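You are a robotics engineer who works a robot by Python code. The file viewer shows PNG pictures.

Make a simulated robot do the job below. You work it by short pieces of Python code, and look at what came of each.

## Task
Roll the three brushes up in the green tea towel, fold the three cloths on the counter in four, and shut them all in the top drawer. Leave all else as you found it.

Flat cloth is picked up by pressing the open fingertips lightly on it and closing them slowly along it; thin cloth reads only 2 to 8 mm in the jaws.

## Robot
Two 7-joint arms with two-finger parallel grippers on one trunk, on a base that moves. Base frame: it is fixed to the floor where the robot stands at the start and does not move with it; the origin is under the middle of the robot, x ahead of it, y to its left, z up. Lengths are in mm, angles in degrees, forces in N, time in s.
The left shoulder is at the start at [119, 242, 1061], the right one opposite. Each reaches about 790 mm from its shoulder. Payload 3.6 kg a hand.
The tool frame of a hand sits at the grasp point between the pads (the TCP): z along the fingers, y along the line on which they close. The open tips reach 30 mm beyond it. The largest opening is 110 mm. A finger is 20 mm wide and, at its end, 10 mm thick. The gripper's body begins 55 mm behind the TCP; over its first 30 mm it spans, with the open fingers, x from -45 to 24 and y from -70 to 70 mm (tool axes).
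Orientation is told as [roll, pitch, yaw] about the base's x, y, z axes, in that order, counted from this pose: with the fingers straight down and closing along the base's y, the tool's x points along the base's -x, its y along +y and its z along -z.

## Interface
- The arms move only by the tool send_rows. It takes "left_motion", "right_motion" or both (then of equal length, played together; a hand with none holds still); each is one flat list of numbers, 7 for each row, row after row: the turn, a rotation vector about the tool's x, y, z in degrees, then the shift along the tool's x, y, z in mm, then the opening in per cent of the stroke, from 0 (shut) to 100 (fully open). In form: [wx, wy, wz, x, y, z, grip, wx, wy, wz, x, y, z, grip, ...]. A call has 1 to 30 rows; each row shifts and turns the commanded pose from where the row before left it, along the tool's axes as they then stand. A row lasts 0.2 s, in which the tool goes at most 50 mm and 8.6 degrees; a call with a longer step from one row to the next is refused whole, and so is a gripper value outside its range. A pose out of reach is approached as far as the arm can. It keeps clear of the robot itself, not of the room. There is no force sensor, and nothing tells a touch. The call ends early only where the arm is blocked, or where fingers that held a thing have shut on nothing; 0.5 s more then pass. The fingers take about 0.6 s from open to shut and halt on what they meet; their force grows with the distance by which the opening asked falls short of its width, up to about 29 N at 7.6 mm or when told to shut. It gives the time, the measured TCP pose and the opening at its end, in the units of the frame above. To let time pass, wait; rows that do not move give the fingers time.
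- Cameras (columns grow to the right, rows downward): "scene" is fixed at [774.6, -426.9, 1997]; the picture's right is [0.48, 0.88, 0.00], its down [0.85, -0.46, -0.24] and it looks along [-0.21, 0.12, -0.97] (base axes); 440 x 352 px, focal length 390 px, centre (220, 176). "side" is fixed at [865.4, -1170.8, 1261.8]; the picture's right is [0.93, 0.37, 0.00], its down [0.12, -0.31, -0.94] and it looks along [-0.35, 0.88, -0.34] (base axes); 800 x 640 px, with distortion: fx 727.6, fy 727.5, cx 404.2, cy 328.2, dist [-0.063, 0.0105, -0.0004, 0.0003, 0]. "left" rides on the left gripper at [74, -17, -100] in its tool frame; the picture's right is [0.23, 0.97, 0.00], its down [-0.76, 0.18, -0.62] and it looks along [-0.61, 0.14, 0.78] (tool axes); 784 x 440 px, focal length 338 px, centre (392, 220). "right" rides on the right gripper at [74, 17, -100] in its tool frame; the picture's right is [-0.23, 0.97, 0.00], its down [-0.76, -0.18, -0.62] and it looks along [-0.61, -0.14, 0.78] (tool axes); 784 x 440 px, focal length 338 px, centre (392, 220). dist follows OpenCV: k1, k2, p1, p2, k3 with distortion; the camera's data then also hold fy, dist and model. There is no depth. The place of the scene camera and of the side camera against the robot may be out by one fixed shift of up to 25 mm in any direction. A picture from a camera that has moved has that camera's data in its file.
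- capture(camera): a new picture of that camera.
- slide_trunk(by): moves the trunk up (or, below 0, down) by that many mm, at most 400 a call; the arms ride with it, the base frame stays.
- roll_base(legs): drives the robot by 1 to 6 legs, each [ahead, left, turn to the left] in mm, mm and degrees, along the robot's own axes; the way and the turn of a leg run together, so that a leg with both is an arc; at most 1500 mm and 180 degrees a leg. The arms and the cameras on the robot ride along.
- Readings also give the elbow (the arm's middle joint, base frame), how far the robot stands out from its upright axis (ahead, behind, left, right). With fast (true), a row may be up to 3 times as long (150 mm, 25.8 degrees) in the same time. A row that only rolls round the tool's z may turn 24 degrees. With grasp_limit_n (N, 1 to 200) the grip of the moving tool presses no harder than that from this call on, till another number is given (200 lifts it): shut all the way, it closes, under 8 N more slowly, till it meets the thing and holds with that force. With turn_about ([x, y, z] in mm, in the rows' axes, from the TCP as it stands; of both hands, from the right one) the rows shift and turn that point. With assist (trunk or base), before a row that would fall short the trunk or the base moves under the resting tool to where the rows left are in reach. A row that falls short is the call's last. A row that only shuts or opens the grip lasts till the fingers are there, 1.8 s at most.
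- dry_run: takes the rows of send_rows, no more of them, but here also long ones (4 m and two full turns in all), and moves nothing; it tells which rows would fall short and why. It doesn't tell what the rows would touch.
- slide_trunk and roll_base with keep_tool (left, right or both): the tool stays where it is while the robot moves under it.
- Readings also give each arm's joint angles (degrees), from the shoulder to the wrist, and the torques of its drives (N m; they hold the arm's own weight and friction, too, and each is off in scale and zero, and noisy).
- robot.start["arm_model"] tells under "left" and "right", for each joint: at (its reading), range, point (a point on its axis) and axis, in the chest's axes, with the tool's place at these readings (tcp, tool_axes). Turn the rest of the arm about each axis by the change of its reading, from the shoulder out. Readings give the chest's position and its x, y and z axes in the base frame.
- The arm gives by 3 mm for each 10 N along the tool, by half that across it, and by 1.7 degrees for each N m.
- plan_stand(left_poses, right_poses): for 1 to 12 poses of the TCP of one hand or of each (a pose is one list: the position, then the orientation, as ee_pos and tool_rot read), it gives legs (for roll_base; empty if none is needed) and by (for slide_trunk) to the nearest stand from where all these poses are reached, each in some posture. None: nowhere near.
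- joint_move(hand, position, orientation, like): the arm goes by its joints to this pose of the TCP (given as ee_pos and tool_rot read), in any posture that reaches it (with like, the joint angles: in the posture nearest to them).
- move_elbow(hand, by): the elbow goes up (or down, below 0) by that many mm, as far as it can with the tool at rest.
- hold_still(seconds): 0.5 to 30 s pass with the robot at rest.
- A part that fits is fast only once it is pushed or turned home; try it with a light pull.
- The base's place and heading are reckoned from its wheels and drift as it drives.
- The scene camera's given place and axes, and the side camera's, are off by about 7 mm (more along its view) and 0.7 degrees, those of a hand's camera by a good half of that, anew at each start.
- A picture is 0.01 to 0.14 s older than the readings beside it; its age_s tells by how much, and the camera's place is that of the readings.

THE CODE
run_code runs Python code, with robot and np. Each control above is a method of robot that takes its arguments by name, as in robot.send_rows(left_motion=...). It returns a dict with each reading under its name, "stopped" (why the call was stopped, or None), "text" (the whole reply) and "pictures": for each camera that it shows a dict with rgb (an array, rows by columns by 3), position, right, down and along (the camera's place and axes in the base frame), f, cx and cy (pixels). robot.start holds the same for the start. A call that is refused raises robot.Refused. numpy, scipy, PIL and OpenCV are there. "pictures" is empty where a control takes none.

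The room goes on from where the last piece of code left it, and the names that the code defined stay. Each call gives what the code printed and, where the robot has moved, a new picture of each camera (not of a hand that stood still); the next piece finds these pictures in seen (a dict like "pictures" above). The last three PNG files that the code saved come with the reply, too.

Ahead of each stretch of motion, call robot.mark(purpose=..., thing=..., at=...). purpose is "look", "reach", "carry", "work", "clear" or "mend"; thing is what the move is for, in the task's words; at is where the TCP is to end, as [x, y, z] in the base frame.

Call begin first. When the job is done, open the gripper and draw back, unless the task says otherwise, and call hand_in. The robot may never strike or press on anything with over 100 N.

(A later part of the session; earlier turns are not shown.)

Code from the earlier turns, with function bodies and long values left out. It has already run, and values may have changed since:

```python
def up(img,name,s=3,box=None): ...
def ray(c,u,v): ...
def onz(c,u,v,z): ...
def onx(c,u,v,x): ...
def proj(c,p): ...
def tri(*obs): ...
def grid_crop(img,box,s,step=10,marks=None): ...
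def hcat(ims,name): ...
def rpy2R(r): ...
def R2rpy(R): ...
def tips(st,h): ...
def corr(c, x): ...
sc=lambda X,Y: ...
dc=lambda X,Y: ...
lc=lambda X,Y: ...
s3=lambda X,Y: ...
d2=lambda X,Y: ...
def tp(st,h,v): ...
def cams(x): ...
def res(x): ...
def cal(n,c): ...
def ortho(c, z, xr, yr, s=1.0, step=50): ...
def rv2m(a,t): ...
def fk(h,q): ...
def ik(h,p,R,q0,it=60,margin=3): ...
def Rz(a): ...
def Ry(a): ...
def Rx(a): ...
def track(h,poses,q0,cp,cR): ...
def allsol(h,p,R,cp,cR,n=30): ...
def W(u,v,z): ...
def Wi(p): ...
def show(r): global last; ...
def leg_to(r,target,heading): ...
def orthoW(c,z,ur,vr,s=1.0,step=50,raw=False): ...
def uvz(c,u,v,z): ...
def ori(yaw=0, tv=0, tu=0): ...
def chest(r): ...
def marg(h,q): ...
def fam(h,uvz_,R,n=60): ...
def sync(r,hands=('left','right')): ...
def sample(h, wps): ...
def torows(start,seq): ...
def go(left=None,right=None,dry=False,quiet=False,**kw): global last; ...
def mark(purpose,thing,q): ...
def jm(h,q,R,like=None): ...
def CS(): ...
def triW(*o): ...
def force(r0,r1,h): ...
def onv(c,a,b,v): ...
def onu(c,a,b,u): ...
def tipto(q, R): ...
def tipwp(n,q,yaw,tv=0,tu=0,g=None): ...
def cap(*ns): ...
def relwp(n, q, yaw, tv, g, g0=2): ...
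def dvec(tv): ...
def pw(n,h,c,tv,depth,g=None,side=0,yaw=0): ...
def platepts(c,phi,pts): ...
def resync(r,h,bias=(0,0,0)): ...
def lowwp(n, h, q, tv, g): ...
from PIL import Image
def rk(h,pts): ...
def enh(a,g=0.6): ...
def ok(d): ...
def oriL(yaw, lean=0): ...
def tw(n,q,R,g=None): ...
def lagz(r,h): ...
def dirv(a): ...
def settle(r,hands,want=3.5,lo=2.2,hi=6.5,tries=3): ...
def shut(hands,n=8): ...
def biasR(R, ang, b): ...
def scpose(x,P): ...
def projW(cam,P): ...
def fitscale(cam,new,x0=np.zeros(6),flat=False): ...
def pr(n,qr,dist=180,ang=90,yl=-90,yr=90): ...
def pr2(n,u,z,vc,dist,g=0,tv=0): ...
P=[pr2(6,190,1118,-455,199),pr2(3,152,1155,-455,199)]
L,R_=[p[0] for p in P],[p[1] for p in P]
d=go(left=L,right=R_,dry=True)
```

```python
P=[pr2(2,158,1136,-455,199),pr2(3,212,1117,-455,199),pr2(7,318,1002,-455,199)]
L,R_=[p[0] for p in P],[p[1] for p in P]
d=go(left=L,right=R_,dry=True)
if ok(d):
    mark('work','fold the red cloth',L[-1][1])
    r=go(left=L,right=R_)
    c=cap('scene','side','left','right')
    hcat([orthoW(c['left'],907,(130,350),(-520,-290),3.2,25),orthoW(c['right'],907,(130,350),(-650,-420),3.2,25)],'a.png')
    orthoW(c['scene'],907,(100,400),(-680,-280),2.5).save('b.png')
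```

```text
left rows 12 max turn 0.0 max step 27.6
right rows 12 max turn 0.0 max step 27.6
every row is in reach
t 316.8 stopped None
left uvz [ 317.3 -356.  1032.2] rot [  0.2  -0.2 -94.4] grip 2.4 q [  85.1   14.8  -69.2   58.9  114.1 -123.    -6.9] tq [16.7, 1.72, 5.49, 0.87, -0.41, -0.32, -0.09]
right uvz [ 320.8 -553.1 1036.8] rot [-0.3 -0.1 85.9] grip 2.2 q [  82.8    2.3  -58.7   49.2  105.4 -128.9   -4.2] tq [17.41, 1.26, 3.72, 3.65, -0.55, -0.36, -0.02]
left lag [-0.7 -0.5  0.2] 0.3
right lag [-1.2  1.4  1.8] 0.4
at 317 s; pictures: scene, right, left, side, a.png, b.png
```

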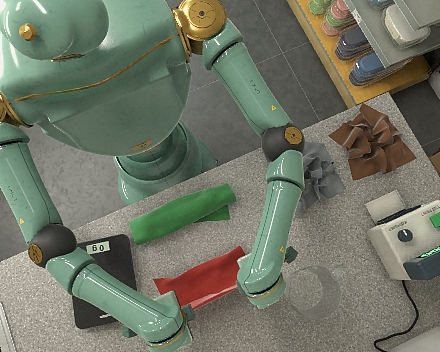

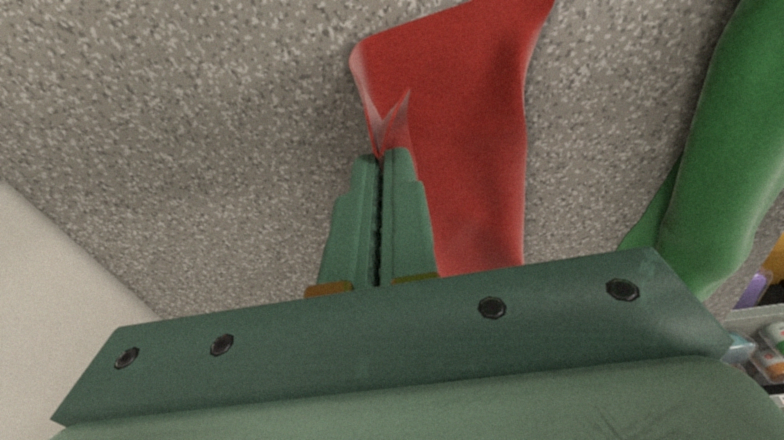

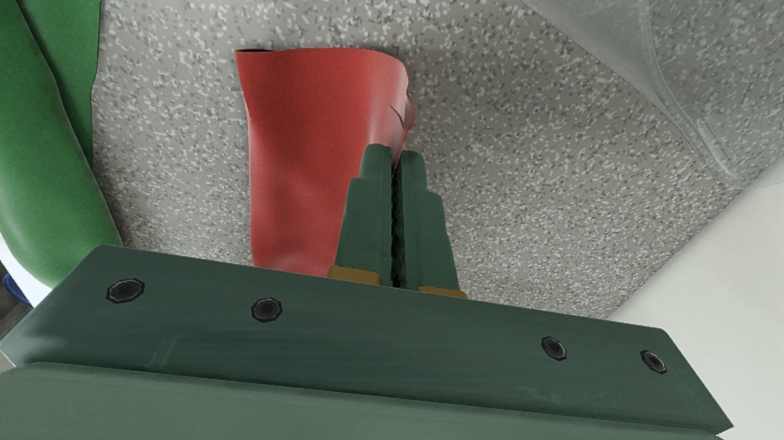

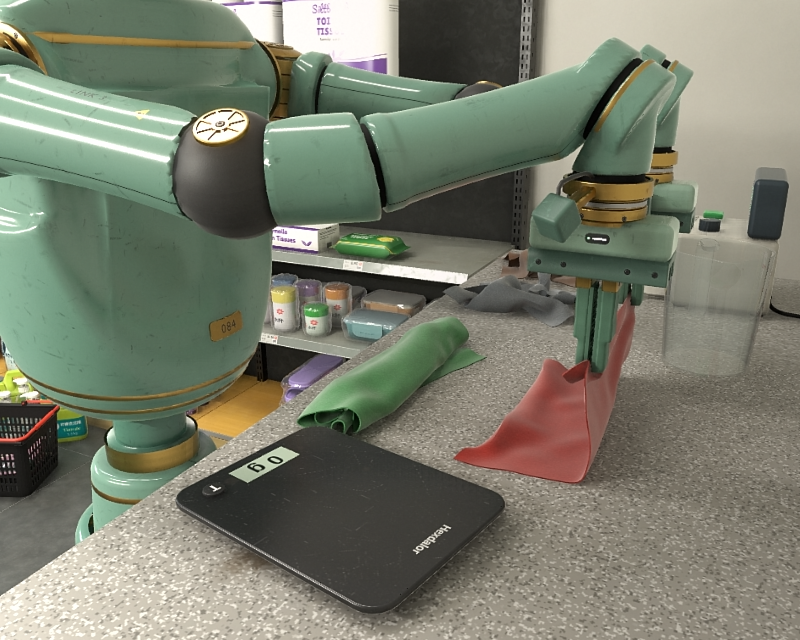

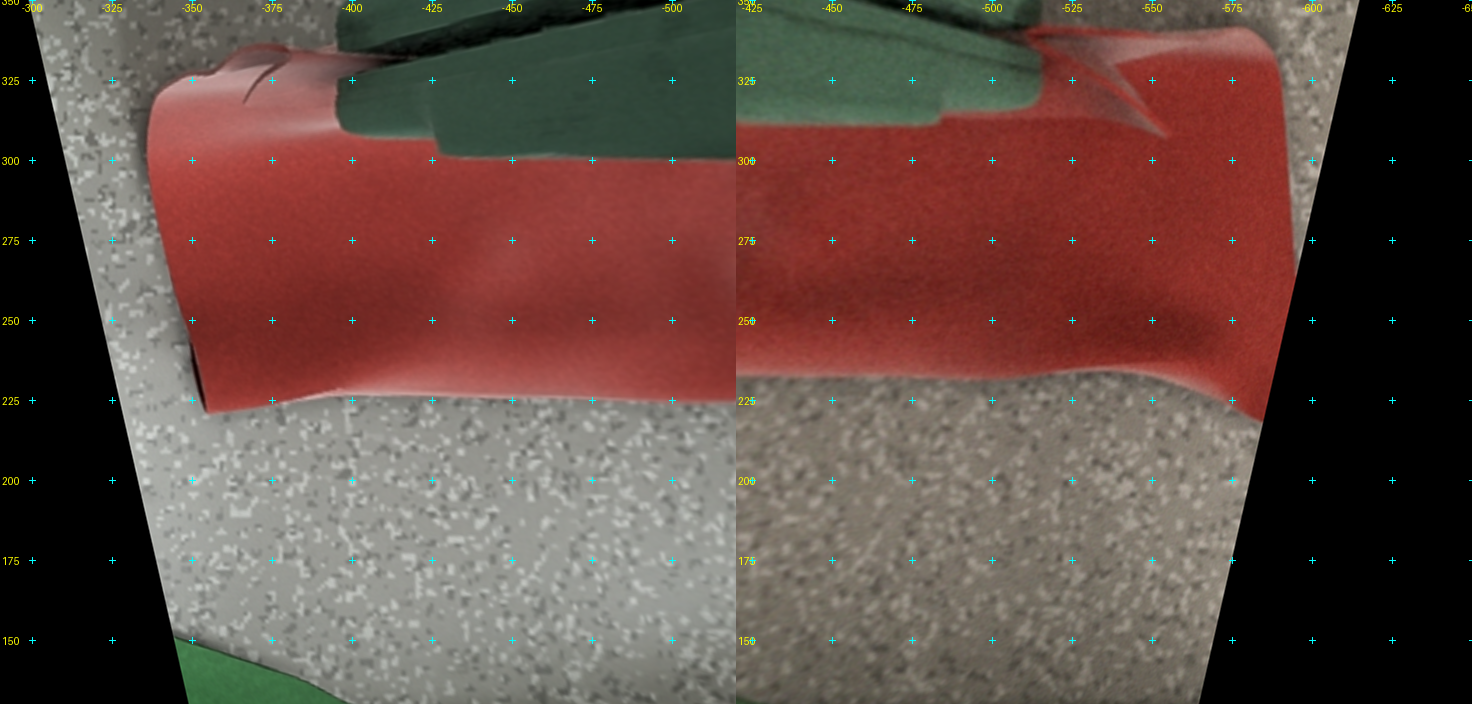

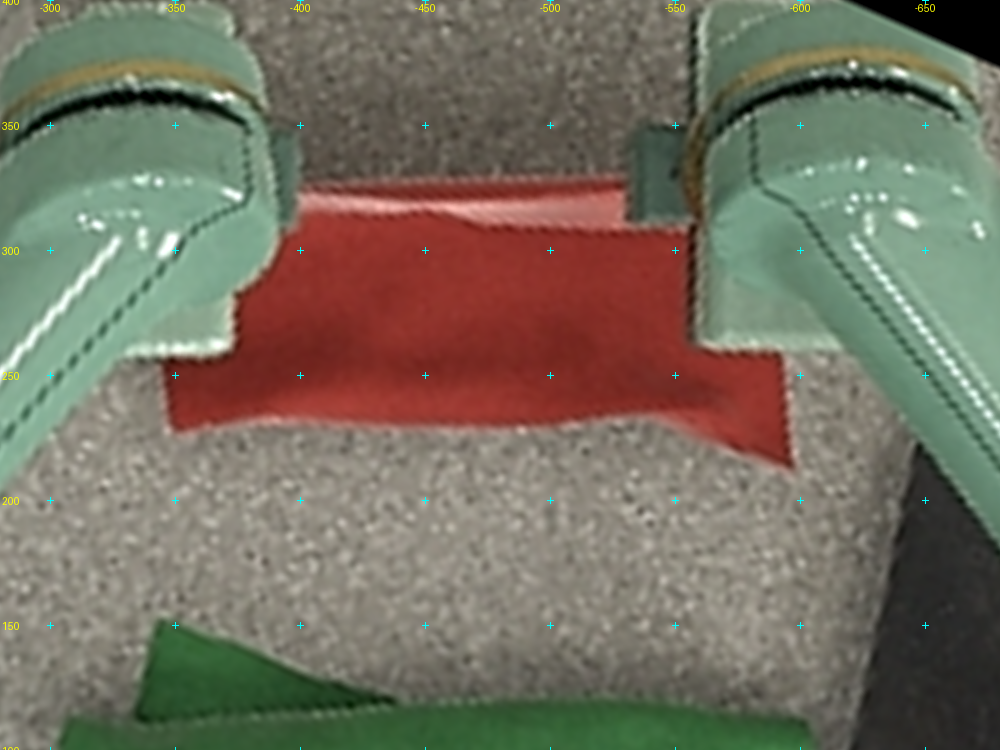

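```python
pts=[(2,318,984,-457),(3,290,971,-462),(3,268,946,-467),(3,256,914,-468)]
P=[pr2(n,u,z,vc,199) for n,u,z,vc in pts]
L,R_=[p[0] for p in P],[p[1] for p in P]
R_[-1]=tipwp(3,(252,-567.5,917),90,0,0,0)
d=go(left=L,right=R_,dry=True)
if ok(d):
    mark('work','fold the red cloth',L[-1][1])
    r=go(left=L,right=R_)
    c=cap('scene','side','left','right')
    hcat([orthoW(c['left'],910,(160,380),(-520,-290),3.2,25),orthoW(c['right'],910,(160,380),(-650,-420),3.2,25)],'a.png')
```

```text
left rows 11 max turn 0.0 max step 13.3
right rows 11 max turn 0.0 max step 14.7
every row is in reach
t 319.5 stopped None
left uvz [ 255.3 -369.7  944.5] rot [  0.1  -0.3 -94.4] grip 2.4 q [  73.6   21.4  -72.4   77.9  105.5 -114.5    0.1] tq [15.54, 1.6, 6.03, 0.77, -0.42, -0.74, -0.13]
right uvz [ 251.3 -566.1  949.2] rot [-0.3 -0.2 86. ] grip 2.2 q [  68.3   14.1  -62.9   76.1  102.2 -124.8    6. ] tq [14.58, 1.49, 4.86, 3.4, -0.51, -0.63, 0.01]
left lag [-0.7 -1.2  0.5] 0.3
right lag [-0.7  1.4  2.2] 0.5
at 319 s; pictures: scene, right, left, side, a.png
```

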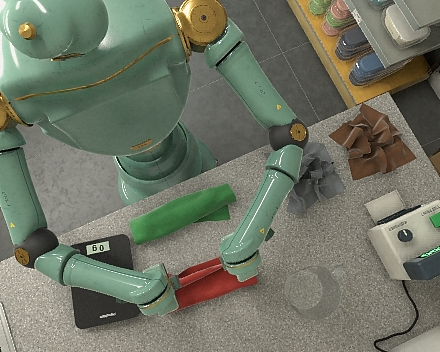

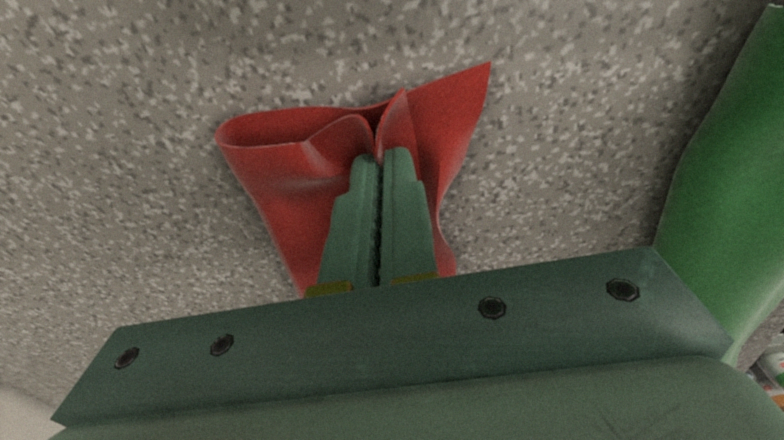

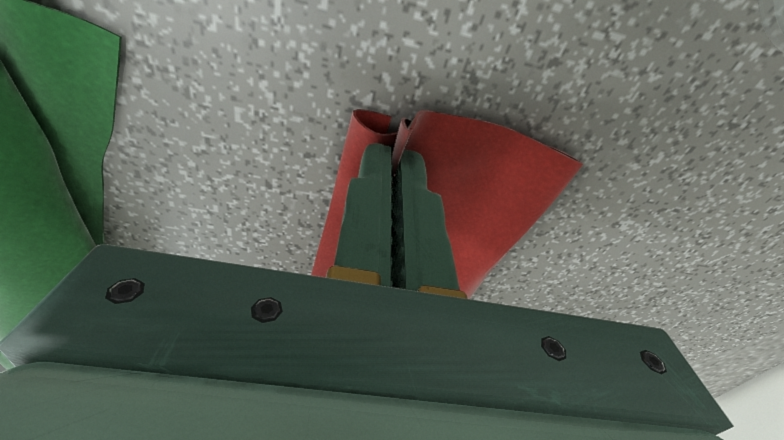

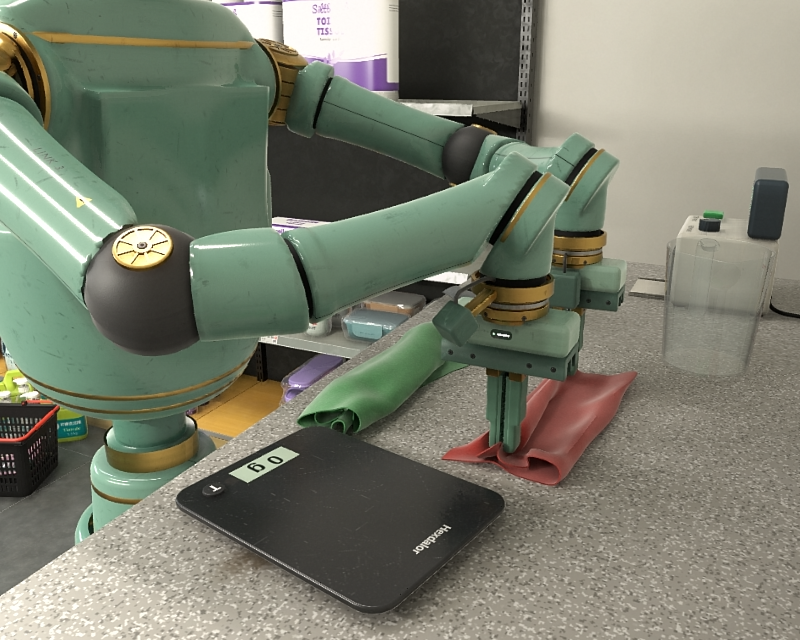

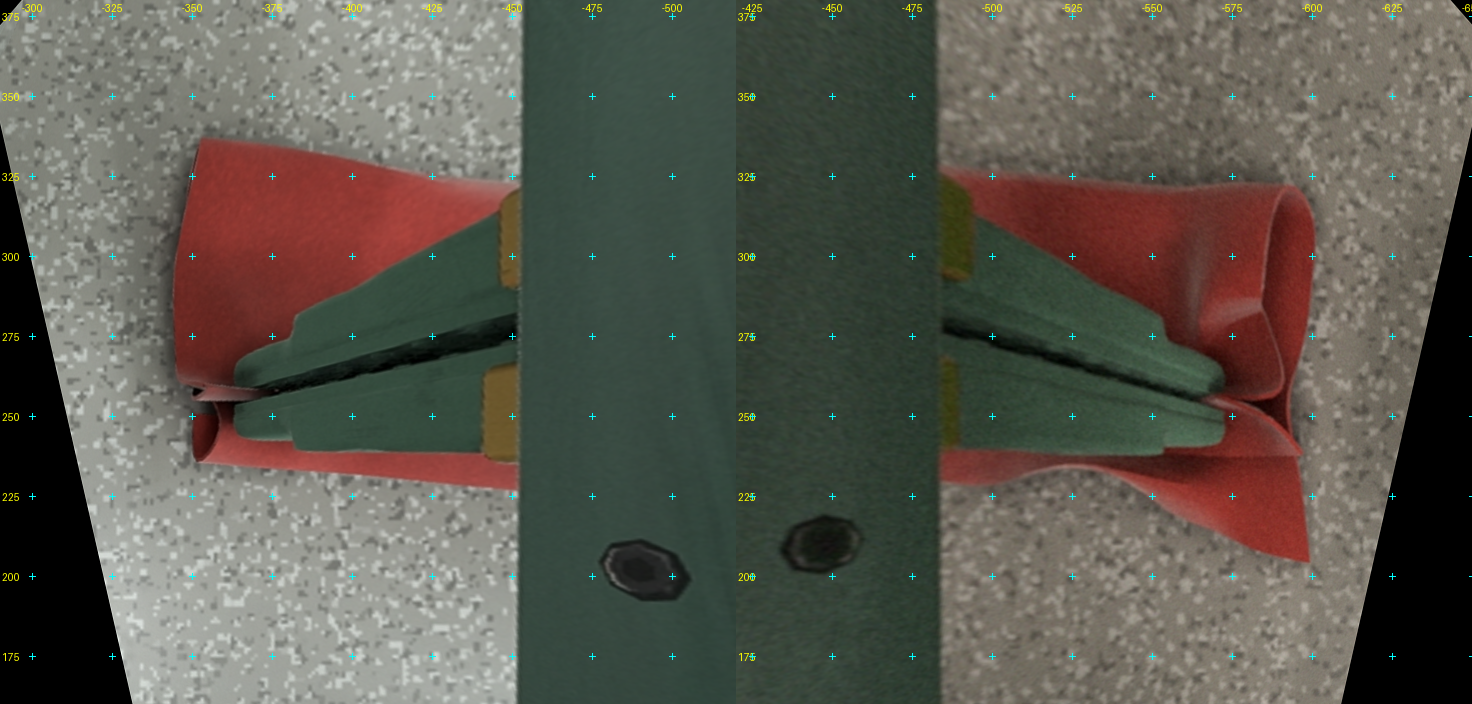

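```python
L=[tipwp(2,(255,-369,913),-90,0,0,0),tipwp(3,(244,-369,912),-90,0,0,26),tipwp(3,(244,-369,975),-90,0,0,30)]
R_=[tipwp(2,(240,-567,916),90,0,0,0),tipwp(3,(230,-567,914),90,0,0,26),tipwp(3,(230,-567,978),90,0,0,30)]
d=go(left=L,right=R_,dry=True)
if ok(d):
    mark('clear','the red cloth',L[-1][1])
    r=go(left=L,right=R_)
    c=cap('scene','side','left','right')
    hcat([orthoW(c['left'],910,(160,380),(-520,-290),3.2,25),orthoW(c['right'],910,(160,380),(-650,-420),3.2,25)],'a.png')
    hcat([grid_crop(enh(c['side']['rgb'],.8),(420,340,660,500),4,20),orthoW(c['scene'],910,(130,400),(-660,-300),2.3)],'b.png')
```

```text
left rows 8 max turn 0.0 max step 27.5
right rows 8 max turn 0.0 max step 28.0
every row is in reach
t 321.7 stopped None
left uvz [ 243.  -369.4 1004.8] rot [  0.    0.1 -94.4] grip 28.6 q [  81.1   24.   -74.3   84.5  116.7 -121.     8.9] tq [15.13, -0.18, 6.83, 0.97, 0.01, 0.05, -0.22]
right uvz [ 229.3 -566.6 1008.8] rot [ 0.1 -0.2 85.8] grip 30.5 q [  75.4   17.9  -65.8   85.4  116.7 -132.1   18.8] tq [15.92, -0.71, 5.94, 2.79, 0.07, 0.06, -0.05]
left lag [-1.  -0.4 -0.2] 0.2
right lag [-0.7  0.4  0.8] 0.2
at 322 s; pictures: scene, right, left, side, a.png, b.png
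```

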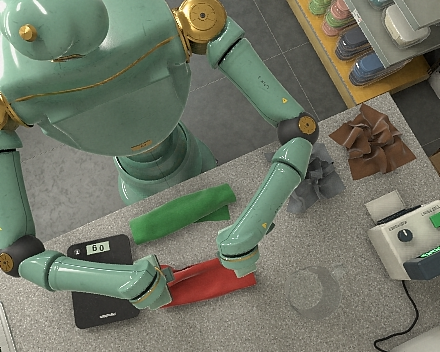

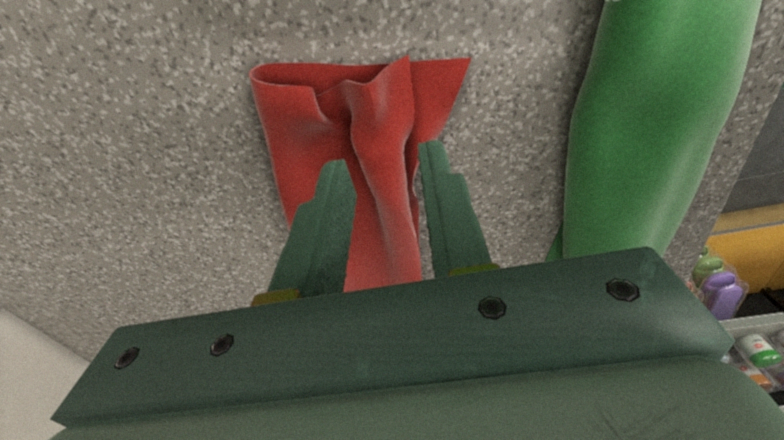

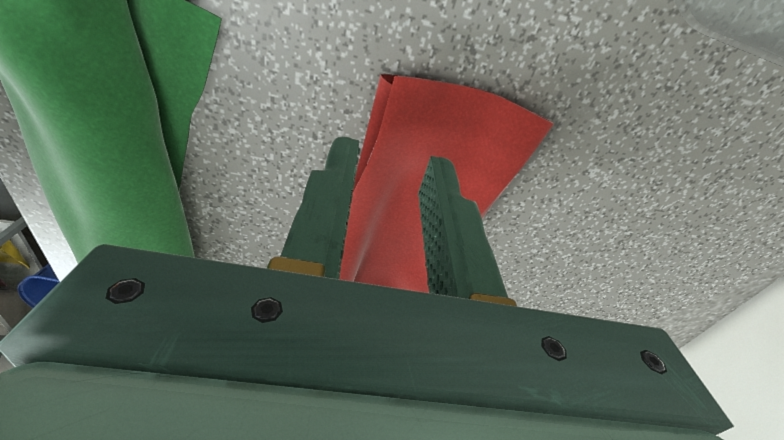

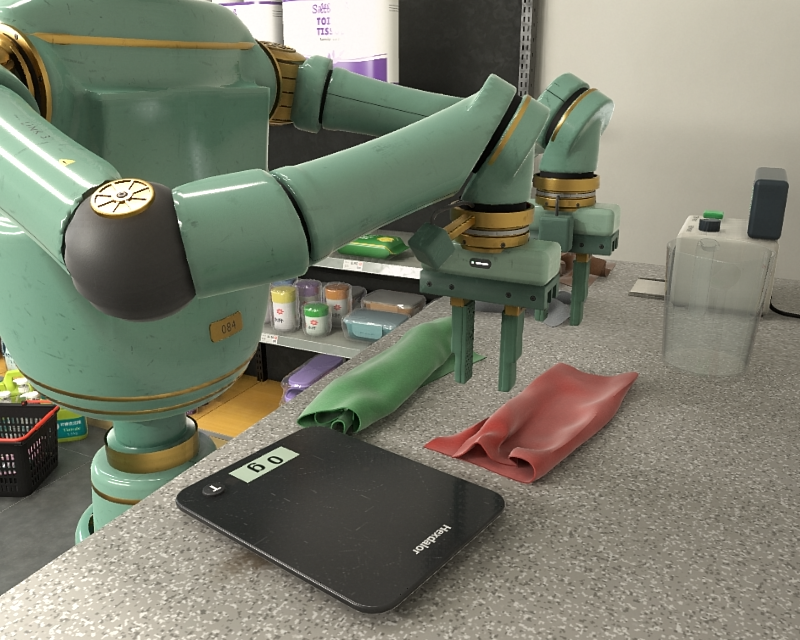

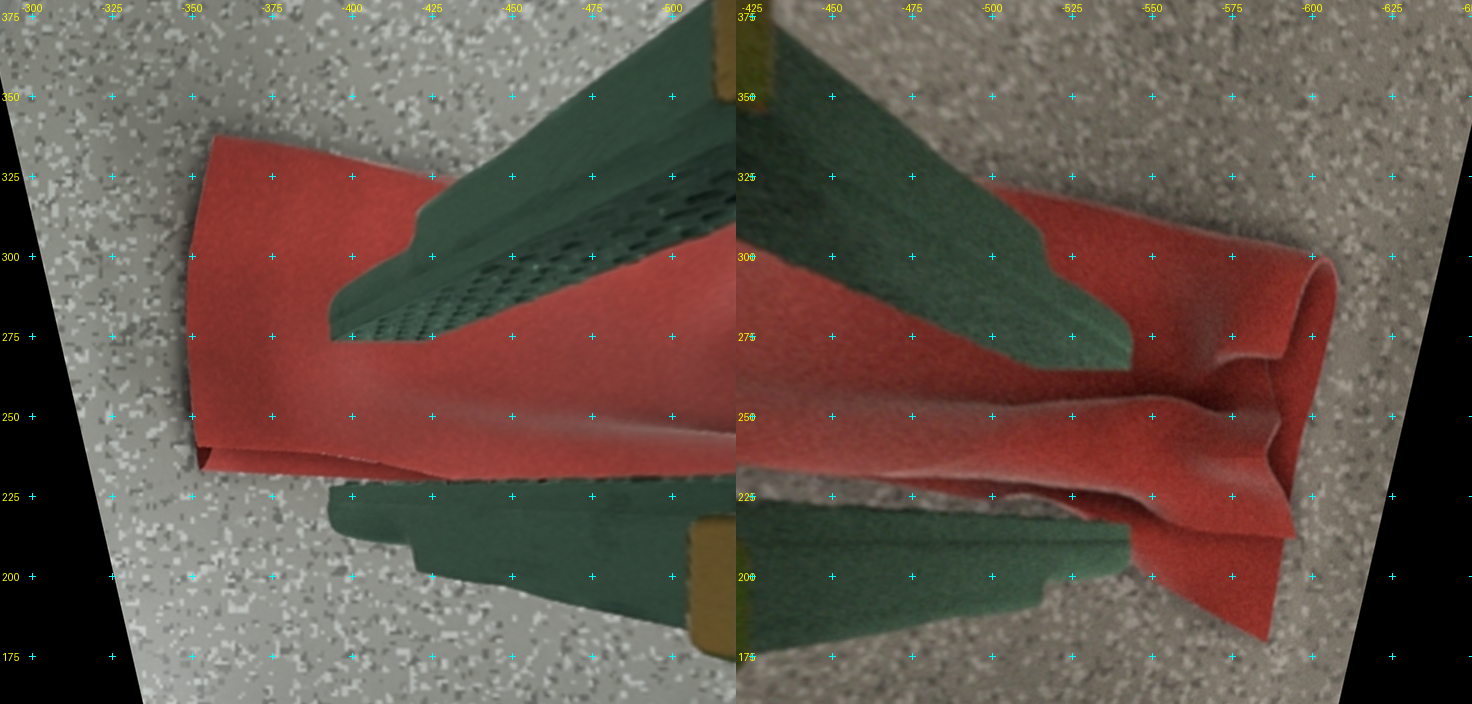

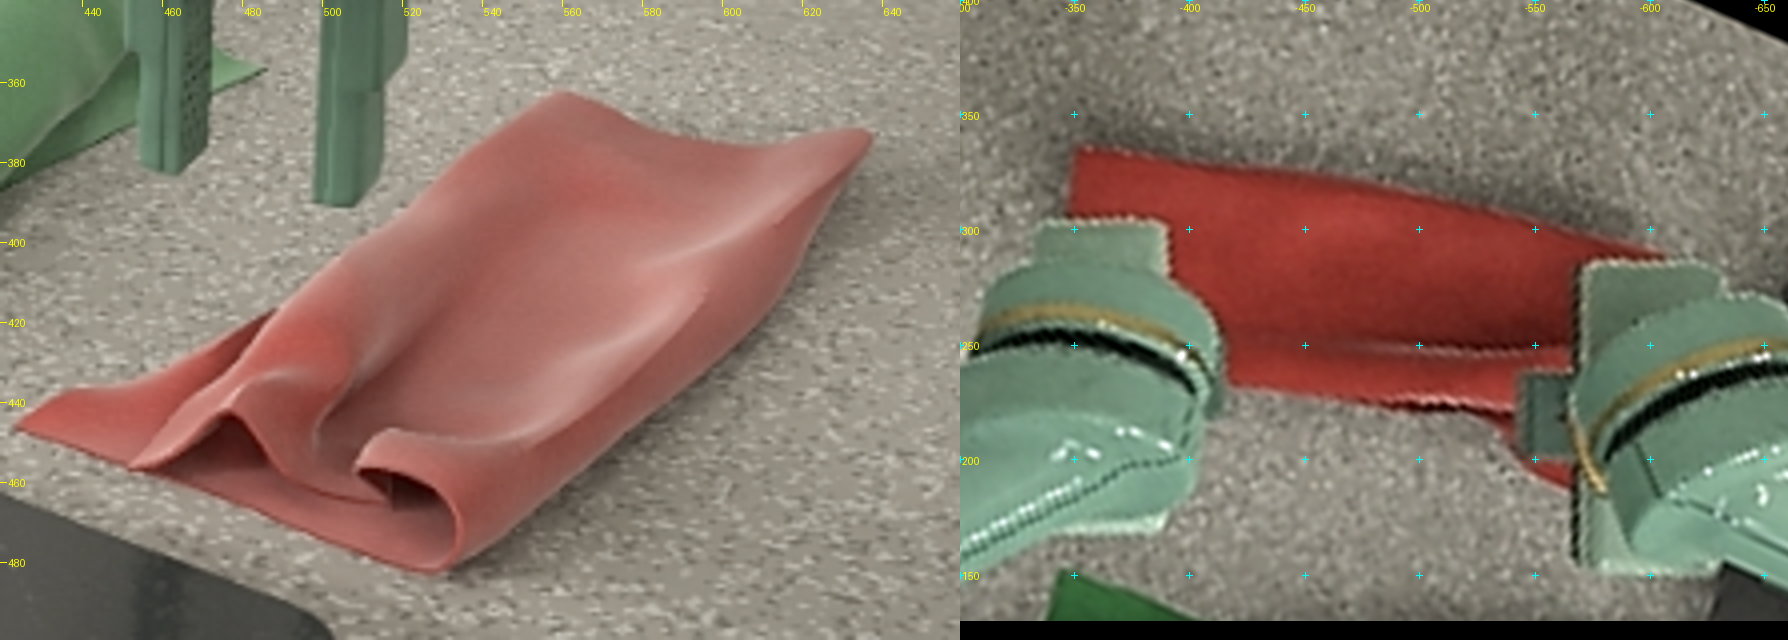

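```python
RL=biasR(oriL(-93),180,0.5);RR=biasR(oriL(83),172,0.5)
qL=np.array([322,-388,0.]);qR=np.array([297,-553,0.])
L=[tw(4,qL+[-6,0,950],RL,38),tw(3,qL+[0,0,906],RL,38)]
R_=[tw(4,qR+[-6,0,953],RR,38),tw(3,qR+[0,0,911],RR,38)]
def pr3(n,u,z,tv,vc=-468,dist=165,g=0): return pr2(n,u,z,vc,dist,g,tv)
P=[pr3(5,270,1050,0),pr3(7,40,1062,15),pr3(2,26,1022,15),pr3(5,150,1005,15),pr3(5,250,950,10),pr3(3,280,916,10)]
d=go(left=L+[p[0] for p in P],right=R_+[p[1] for p in P],dry=True)
if ok(d):
    mark('reach','the red cloth',L[-1][1])
    r=go(left=L,right=R_);r=settle(r,['left','right'],want=3,lo=1.8)
    c1=cap('left','right')
    r=shut(['left','right'],7)
    c=cap('scene','side','left','right')
    hcat([Image.fromarray(c1['left']['rgb']),Image.fromarray(c1['right']['rgb'])],'b.png')
```

```text
left rows 34 max turn 2.1 max step 39.6
right rows 34 max turn 2.1 max step 39.6
every row is in reach
t 323.5 stopped None
left uvz [ 320.4 -387.8  936.6] rot [  0.6  -0.1 -97.3] grip 37.5 q [  77.     7.5  -70.    48.8   99.  -108.6  -20.3] tq [15.33, -0.31, 4.34, 2.03, -0.14, -0.03, -0.12]
right uvz [ 295.7 -552.6  943.5] rot [-0.4 -0.1 78.6] grip 38.9 q [  72.2    5.7  -62.2   56.8   95.8 -118.     0.3] tq [15.53, -0.67, 3.93, 4.46, 0.04, 0.1, 0.03]
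left lag [-1.3  0.2  0.6] 0.2
right lag [-1.1  0.4  2.5] 0.2
left lag [-1.1  0.   4.3] 0.1
t 331.8 stopped None
left uvz [ 320.9 -388.9  935.7] rot [  0.7   0.  -97.4] grip 7.0 q [  76.9    7.1  -69.9   48.3   98.6 -108.4  -20.6] tq [11.98, -0.08, 3.01, 0.7, 0.17, 0.03, -0.14]
right uvz [ 295.4 -552.6  943.5] rot [-0.8  0.1 78.7] grip 4.6 q [  72.1    5.8  -62.3   57.3   95.4 -117.9    0.4] tq [15.32, -0.6, 3.69, 3.92, 0.15, 0.03, 0.01]
left lag [-0.8 -0.9  3.7] 0.2
right lag [-1.4  0.4  2.5] 0.3
at 332 s; pictures: scene, right, left, side, b.png
```

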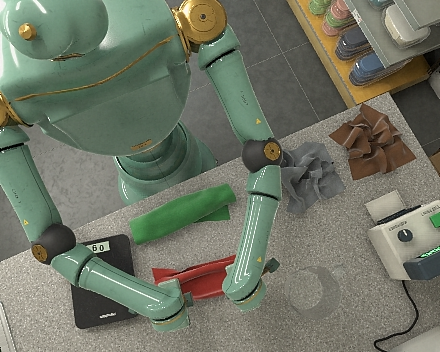

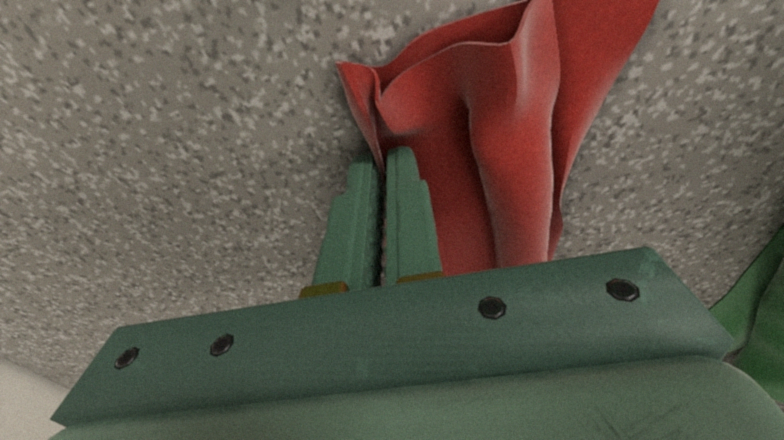

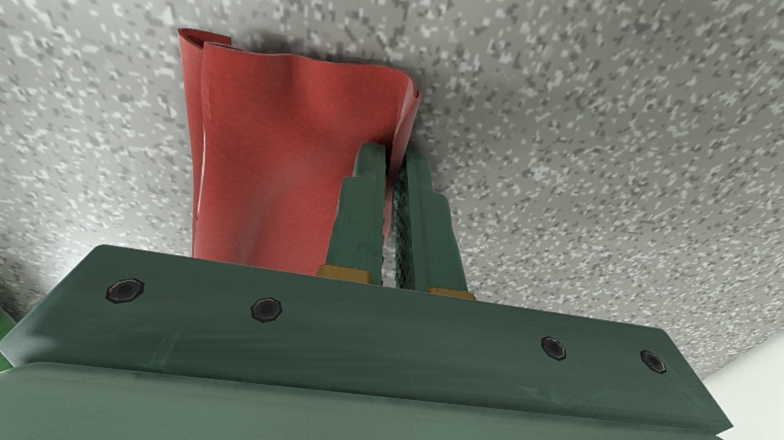

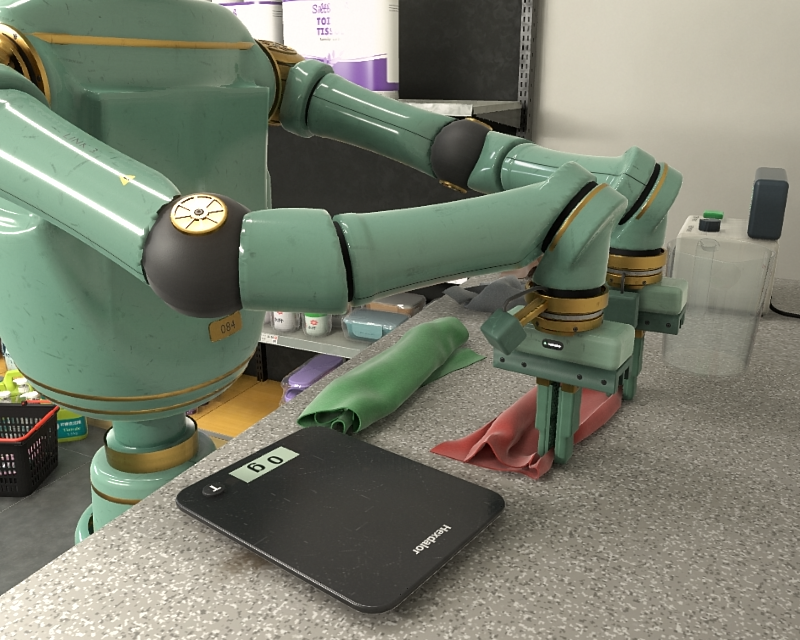

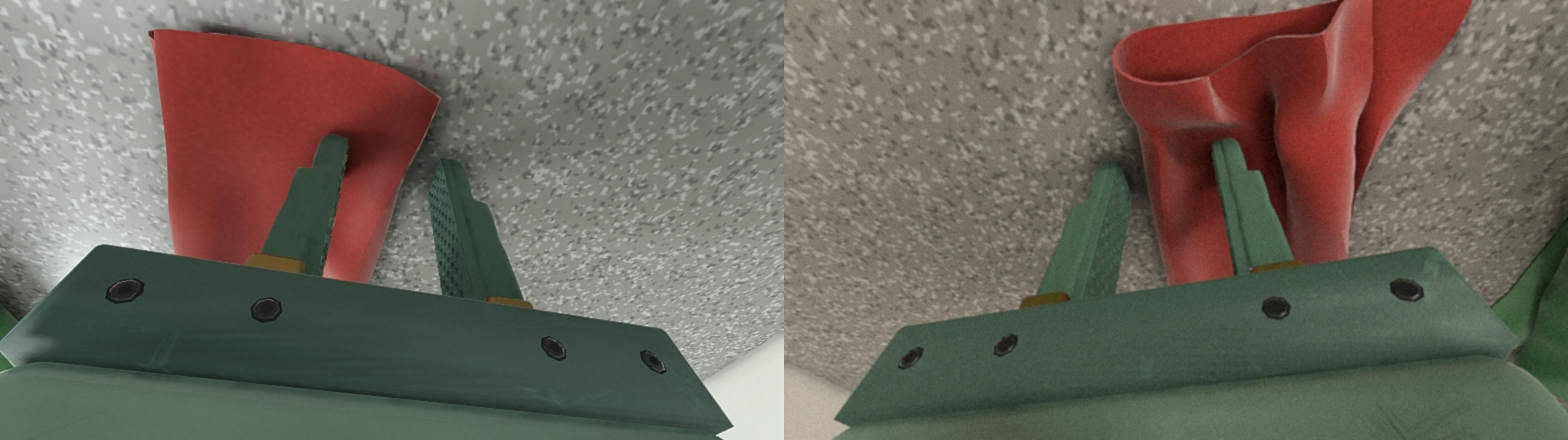

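```python
dist=float(np.hypot(321-291,165));print(dist)
P=[pr3(5,275,1050,0,dist=166),pr3(7,45,1064,15,dist=166),pr3(1,32,1058,15,dist=166)]
L,R_=[p[0] for p in P],[p[1] for p in P]
d=go(left=L,right=R_,dry=True)
if ok(d):
    mark('work','fold the red cloth',L[-1][1])
    r=go(left=L,right=R_)
    c=cap('scene','side','left','right')
    hcat([grid_crop(enh(c['side']['rgb'],.8),(240,190,460,440),3.5,20),grid_crop(enh(c['left']['rgb']),(330,0,460,200),4,10),grid_crop(enh(c['right']['rgb']),(320,0,450,200),4,10)],'a.png')
```

```text
167.70509831248424
left rows 13 max turn 2.1 max step 40.2
right rows 13 max turn 2.1 max step 38.8
every row is in reach
t 334.9 stopped None
left uvz [  38.3 -384.8 1086.8] rot [-15.    0.2 -94.3] grip 2.2 q [  95.8   32.8  -82.5  121.9  149.1 -119.    41.3] tq [12.11, 0.7, 6.65, -0.75, 0.38, 0.25, -0.18]
right uvz [  42.8 -551.2 1090.6] rot [15.   0.1 85.8] grip 2.2 q [  91.3   24.9  -77.1  117.1  150.7 -125.9   49.2] tq [13.17, -0.08, 6.33, -0.55, 0.48, 0.22, -0.02]
left lag [-1.4  0.2 -0.2] 0.2
right lag [-1.  -0.2  0.6] 0.1
at 336 s; pictures: scene, right, left, side, a.png
```

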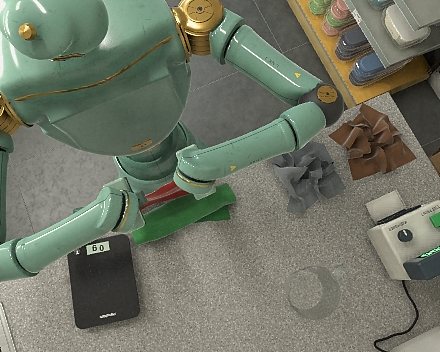

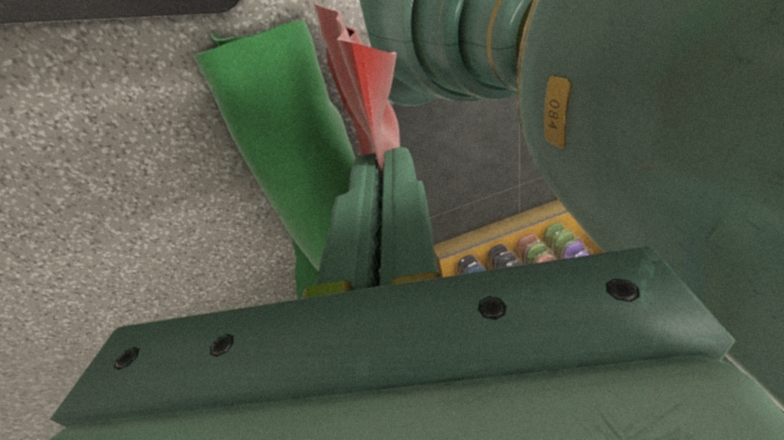

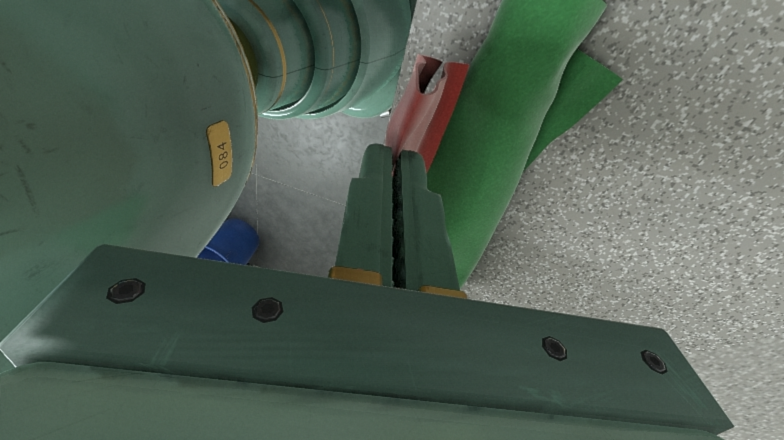

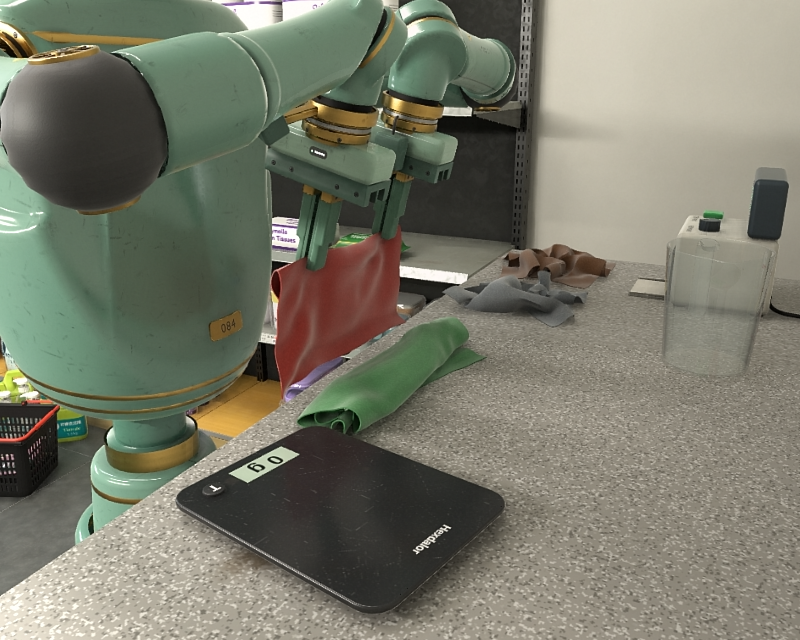

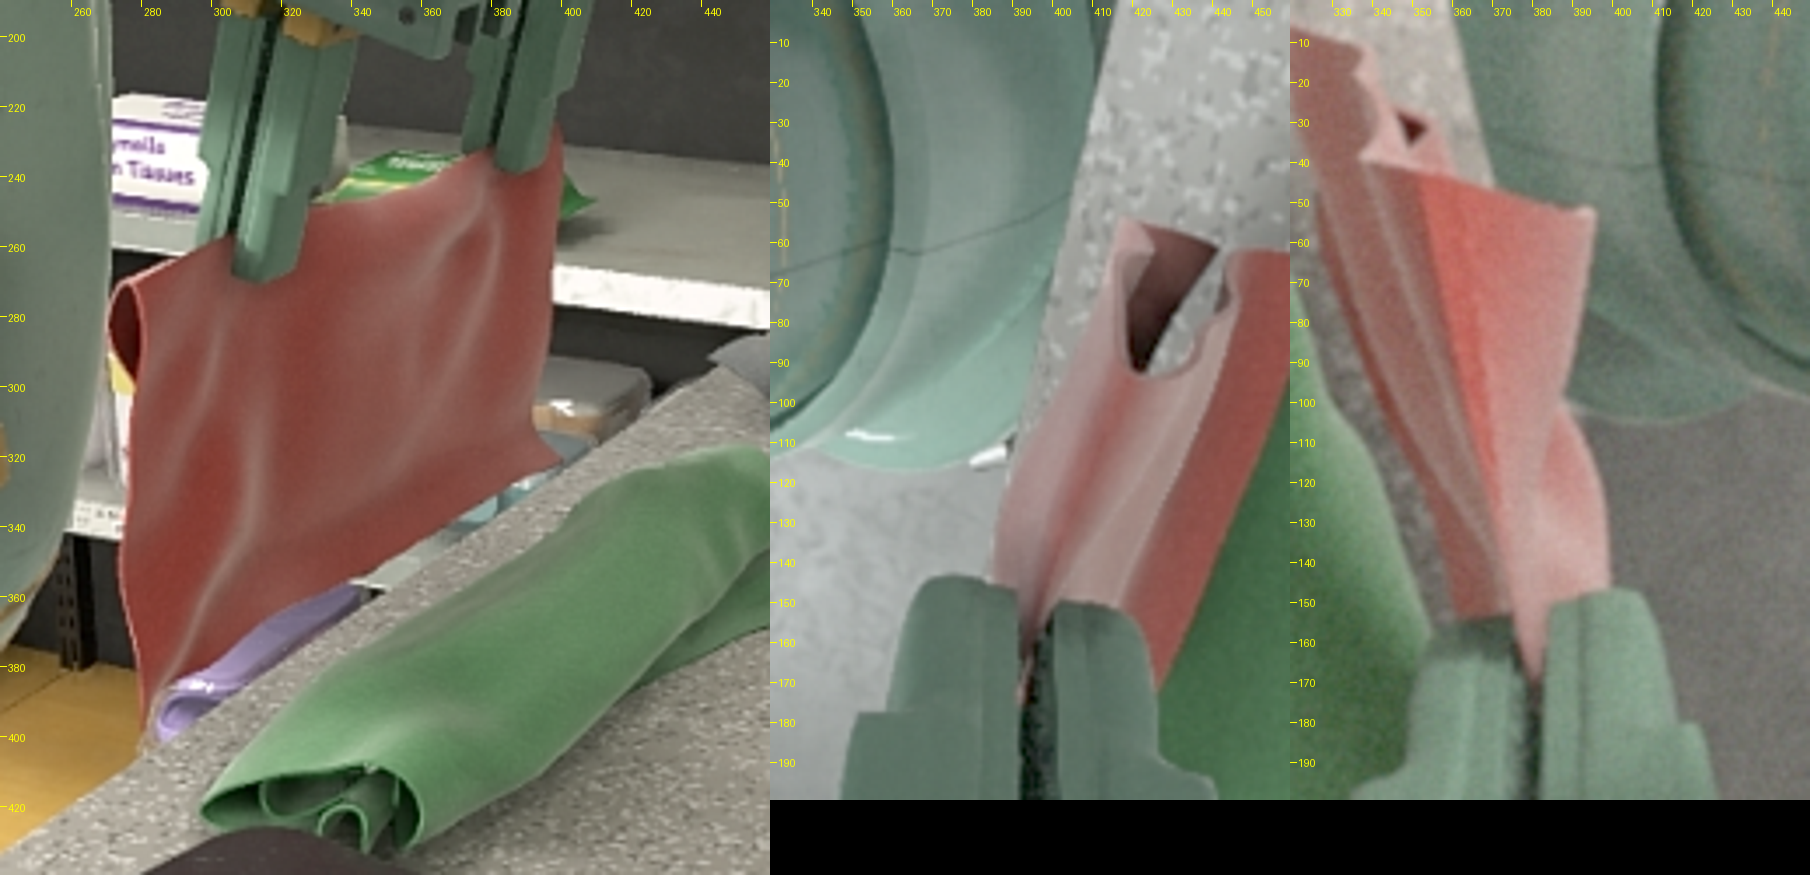

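```python
P=[pr3(2,18,1024,15,dist=166),pr3(3,75,1008,15,dist=166),pr3(4,165,985,15,dist=166),pr3(4,245,945,15,dist=166),pr3(3,283,917,18,dist=166)]
L,R_=[p[0] for p in P],[p[1] for p in P]
d=go(left=L,right=R_,dry=True)
if ok(d):
    mark('work','fold the red cloth',L[-1][1])
    r=go(left=L,right=R_)
    c=cap('scene','side','left','right')
    hcat([orthoW(c['left'],910,(110,330),(-520,-290),3.2,25),orthoW(c['right'],910,(110,330),(-650,-420),3.2,25)],'a.png')
    hcat([grid_crop(enh(c['side']['rgb'],.8),(360,330,620,500),4,20),orthoW(c['scene'],910,(30,330),(-660,-300),2.3)],'b.png')
```

```text
left rows 16 max turn 1.0 max step 23.7
right rows 16 max turn 1.0 max step 23.7
right hand would fall short: row 16 (row 16: the arm is stretched; short by 8.0 mm and 1.0 degrees; the last pose is in reach with the trunk moved by -150.0 mm; with assist the robot looks for a place from which the rows are in reach)
at 336 s; pictures: scene, side
```

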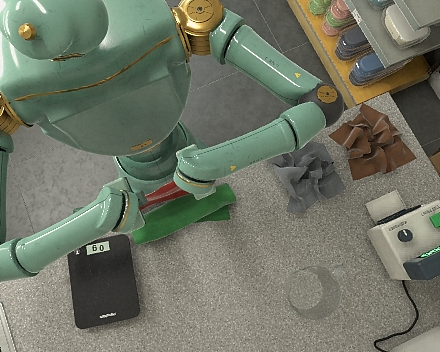

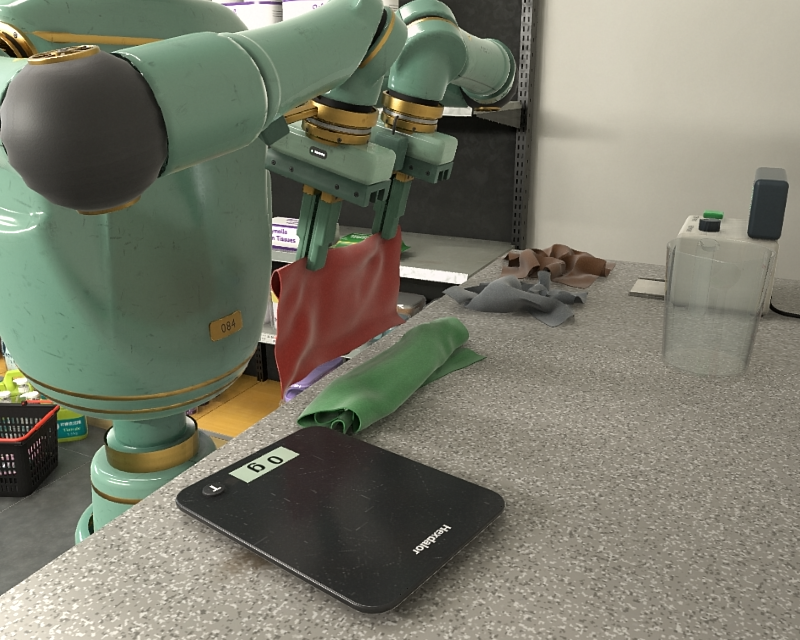

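```python
P=[pr3(2,18,1024,15,dist=166),pr3(3,75,1002,15,dist=166),pr3(3,145,962,15,dist=166),pr3(3,200,930,15,dist=166),pr3(4,270,916,12,dist=166)]
L,R_=[p[0] for p in P],[p[1] for p in P]
d=go(left=L,right=R_,dry=True)
if ok(d):
    mark('work','fold the red cloth',L[-1][1])
    r=go(left=L,right=R_)
    c=cap('scene','side','left','right')
    hcat([orthoW(c['left'],910,(110,330),(-520,-290),3.2,25),orthoW(c['right'],910,(110,330),(-650,-420),3.2,25)],'a.png')
    hcat([grid_crop(enh(c['side']['rgb'],.8),(360,330,620,500),4,20),orthoW(c['scene'],910,(30,330),(-660,-300),2.3)],'b.png')
```

```text
left rows 15 max turn 0.8 max step 28.0
right rows 15 max turn 0.8 max step 28.0
every row is in reach
t 339.5 stopped None
left uvz [ 275.5 -385.   945.2] rot [-12.    0.  -94.5] grip 2.2 q [  78.     9.1  -73.1   51.2  117.3 -122.1   -8.1] tq [16.89, 0.15, 4.8, 1.69, 0.03, 0.05, -0.1]
right uvz [ 280.2 -550.7  949.2] rot [12.   0.  85.7] grip 2.2 q [  76.1    0.6  -63.3   43.1  109.7 -126.9   -7. ] tq [16.94, -0.91, 3.69, 4.57, 0.09, 0.11, 0.0]
left lag [-0.7 -0.  -0.1] 0.2
right lag [-0.1  0.3  0.9] 0.0
at 339 s; pictures: scene, right, left, side, a.png, b.png
```

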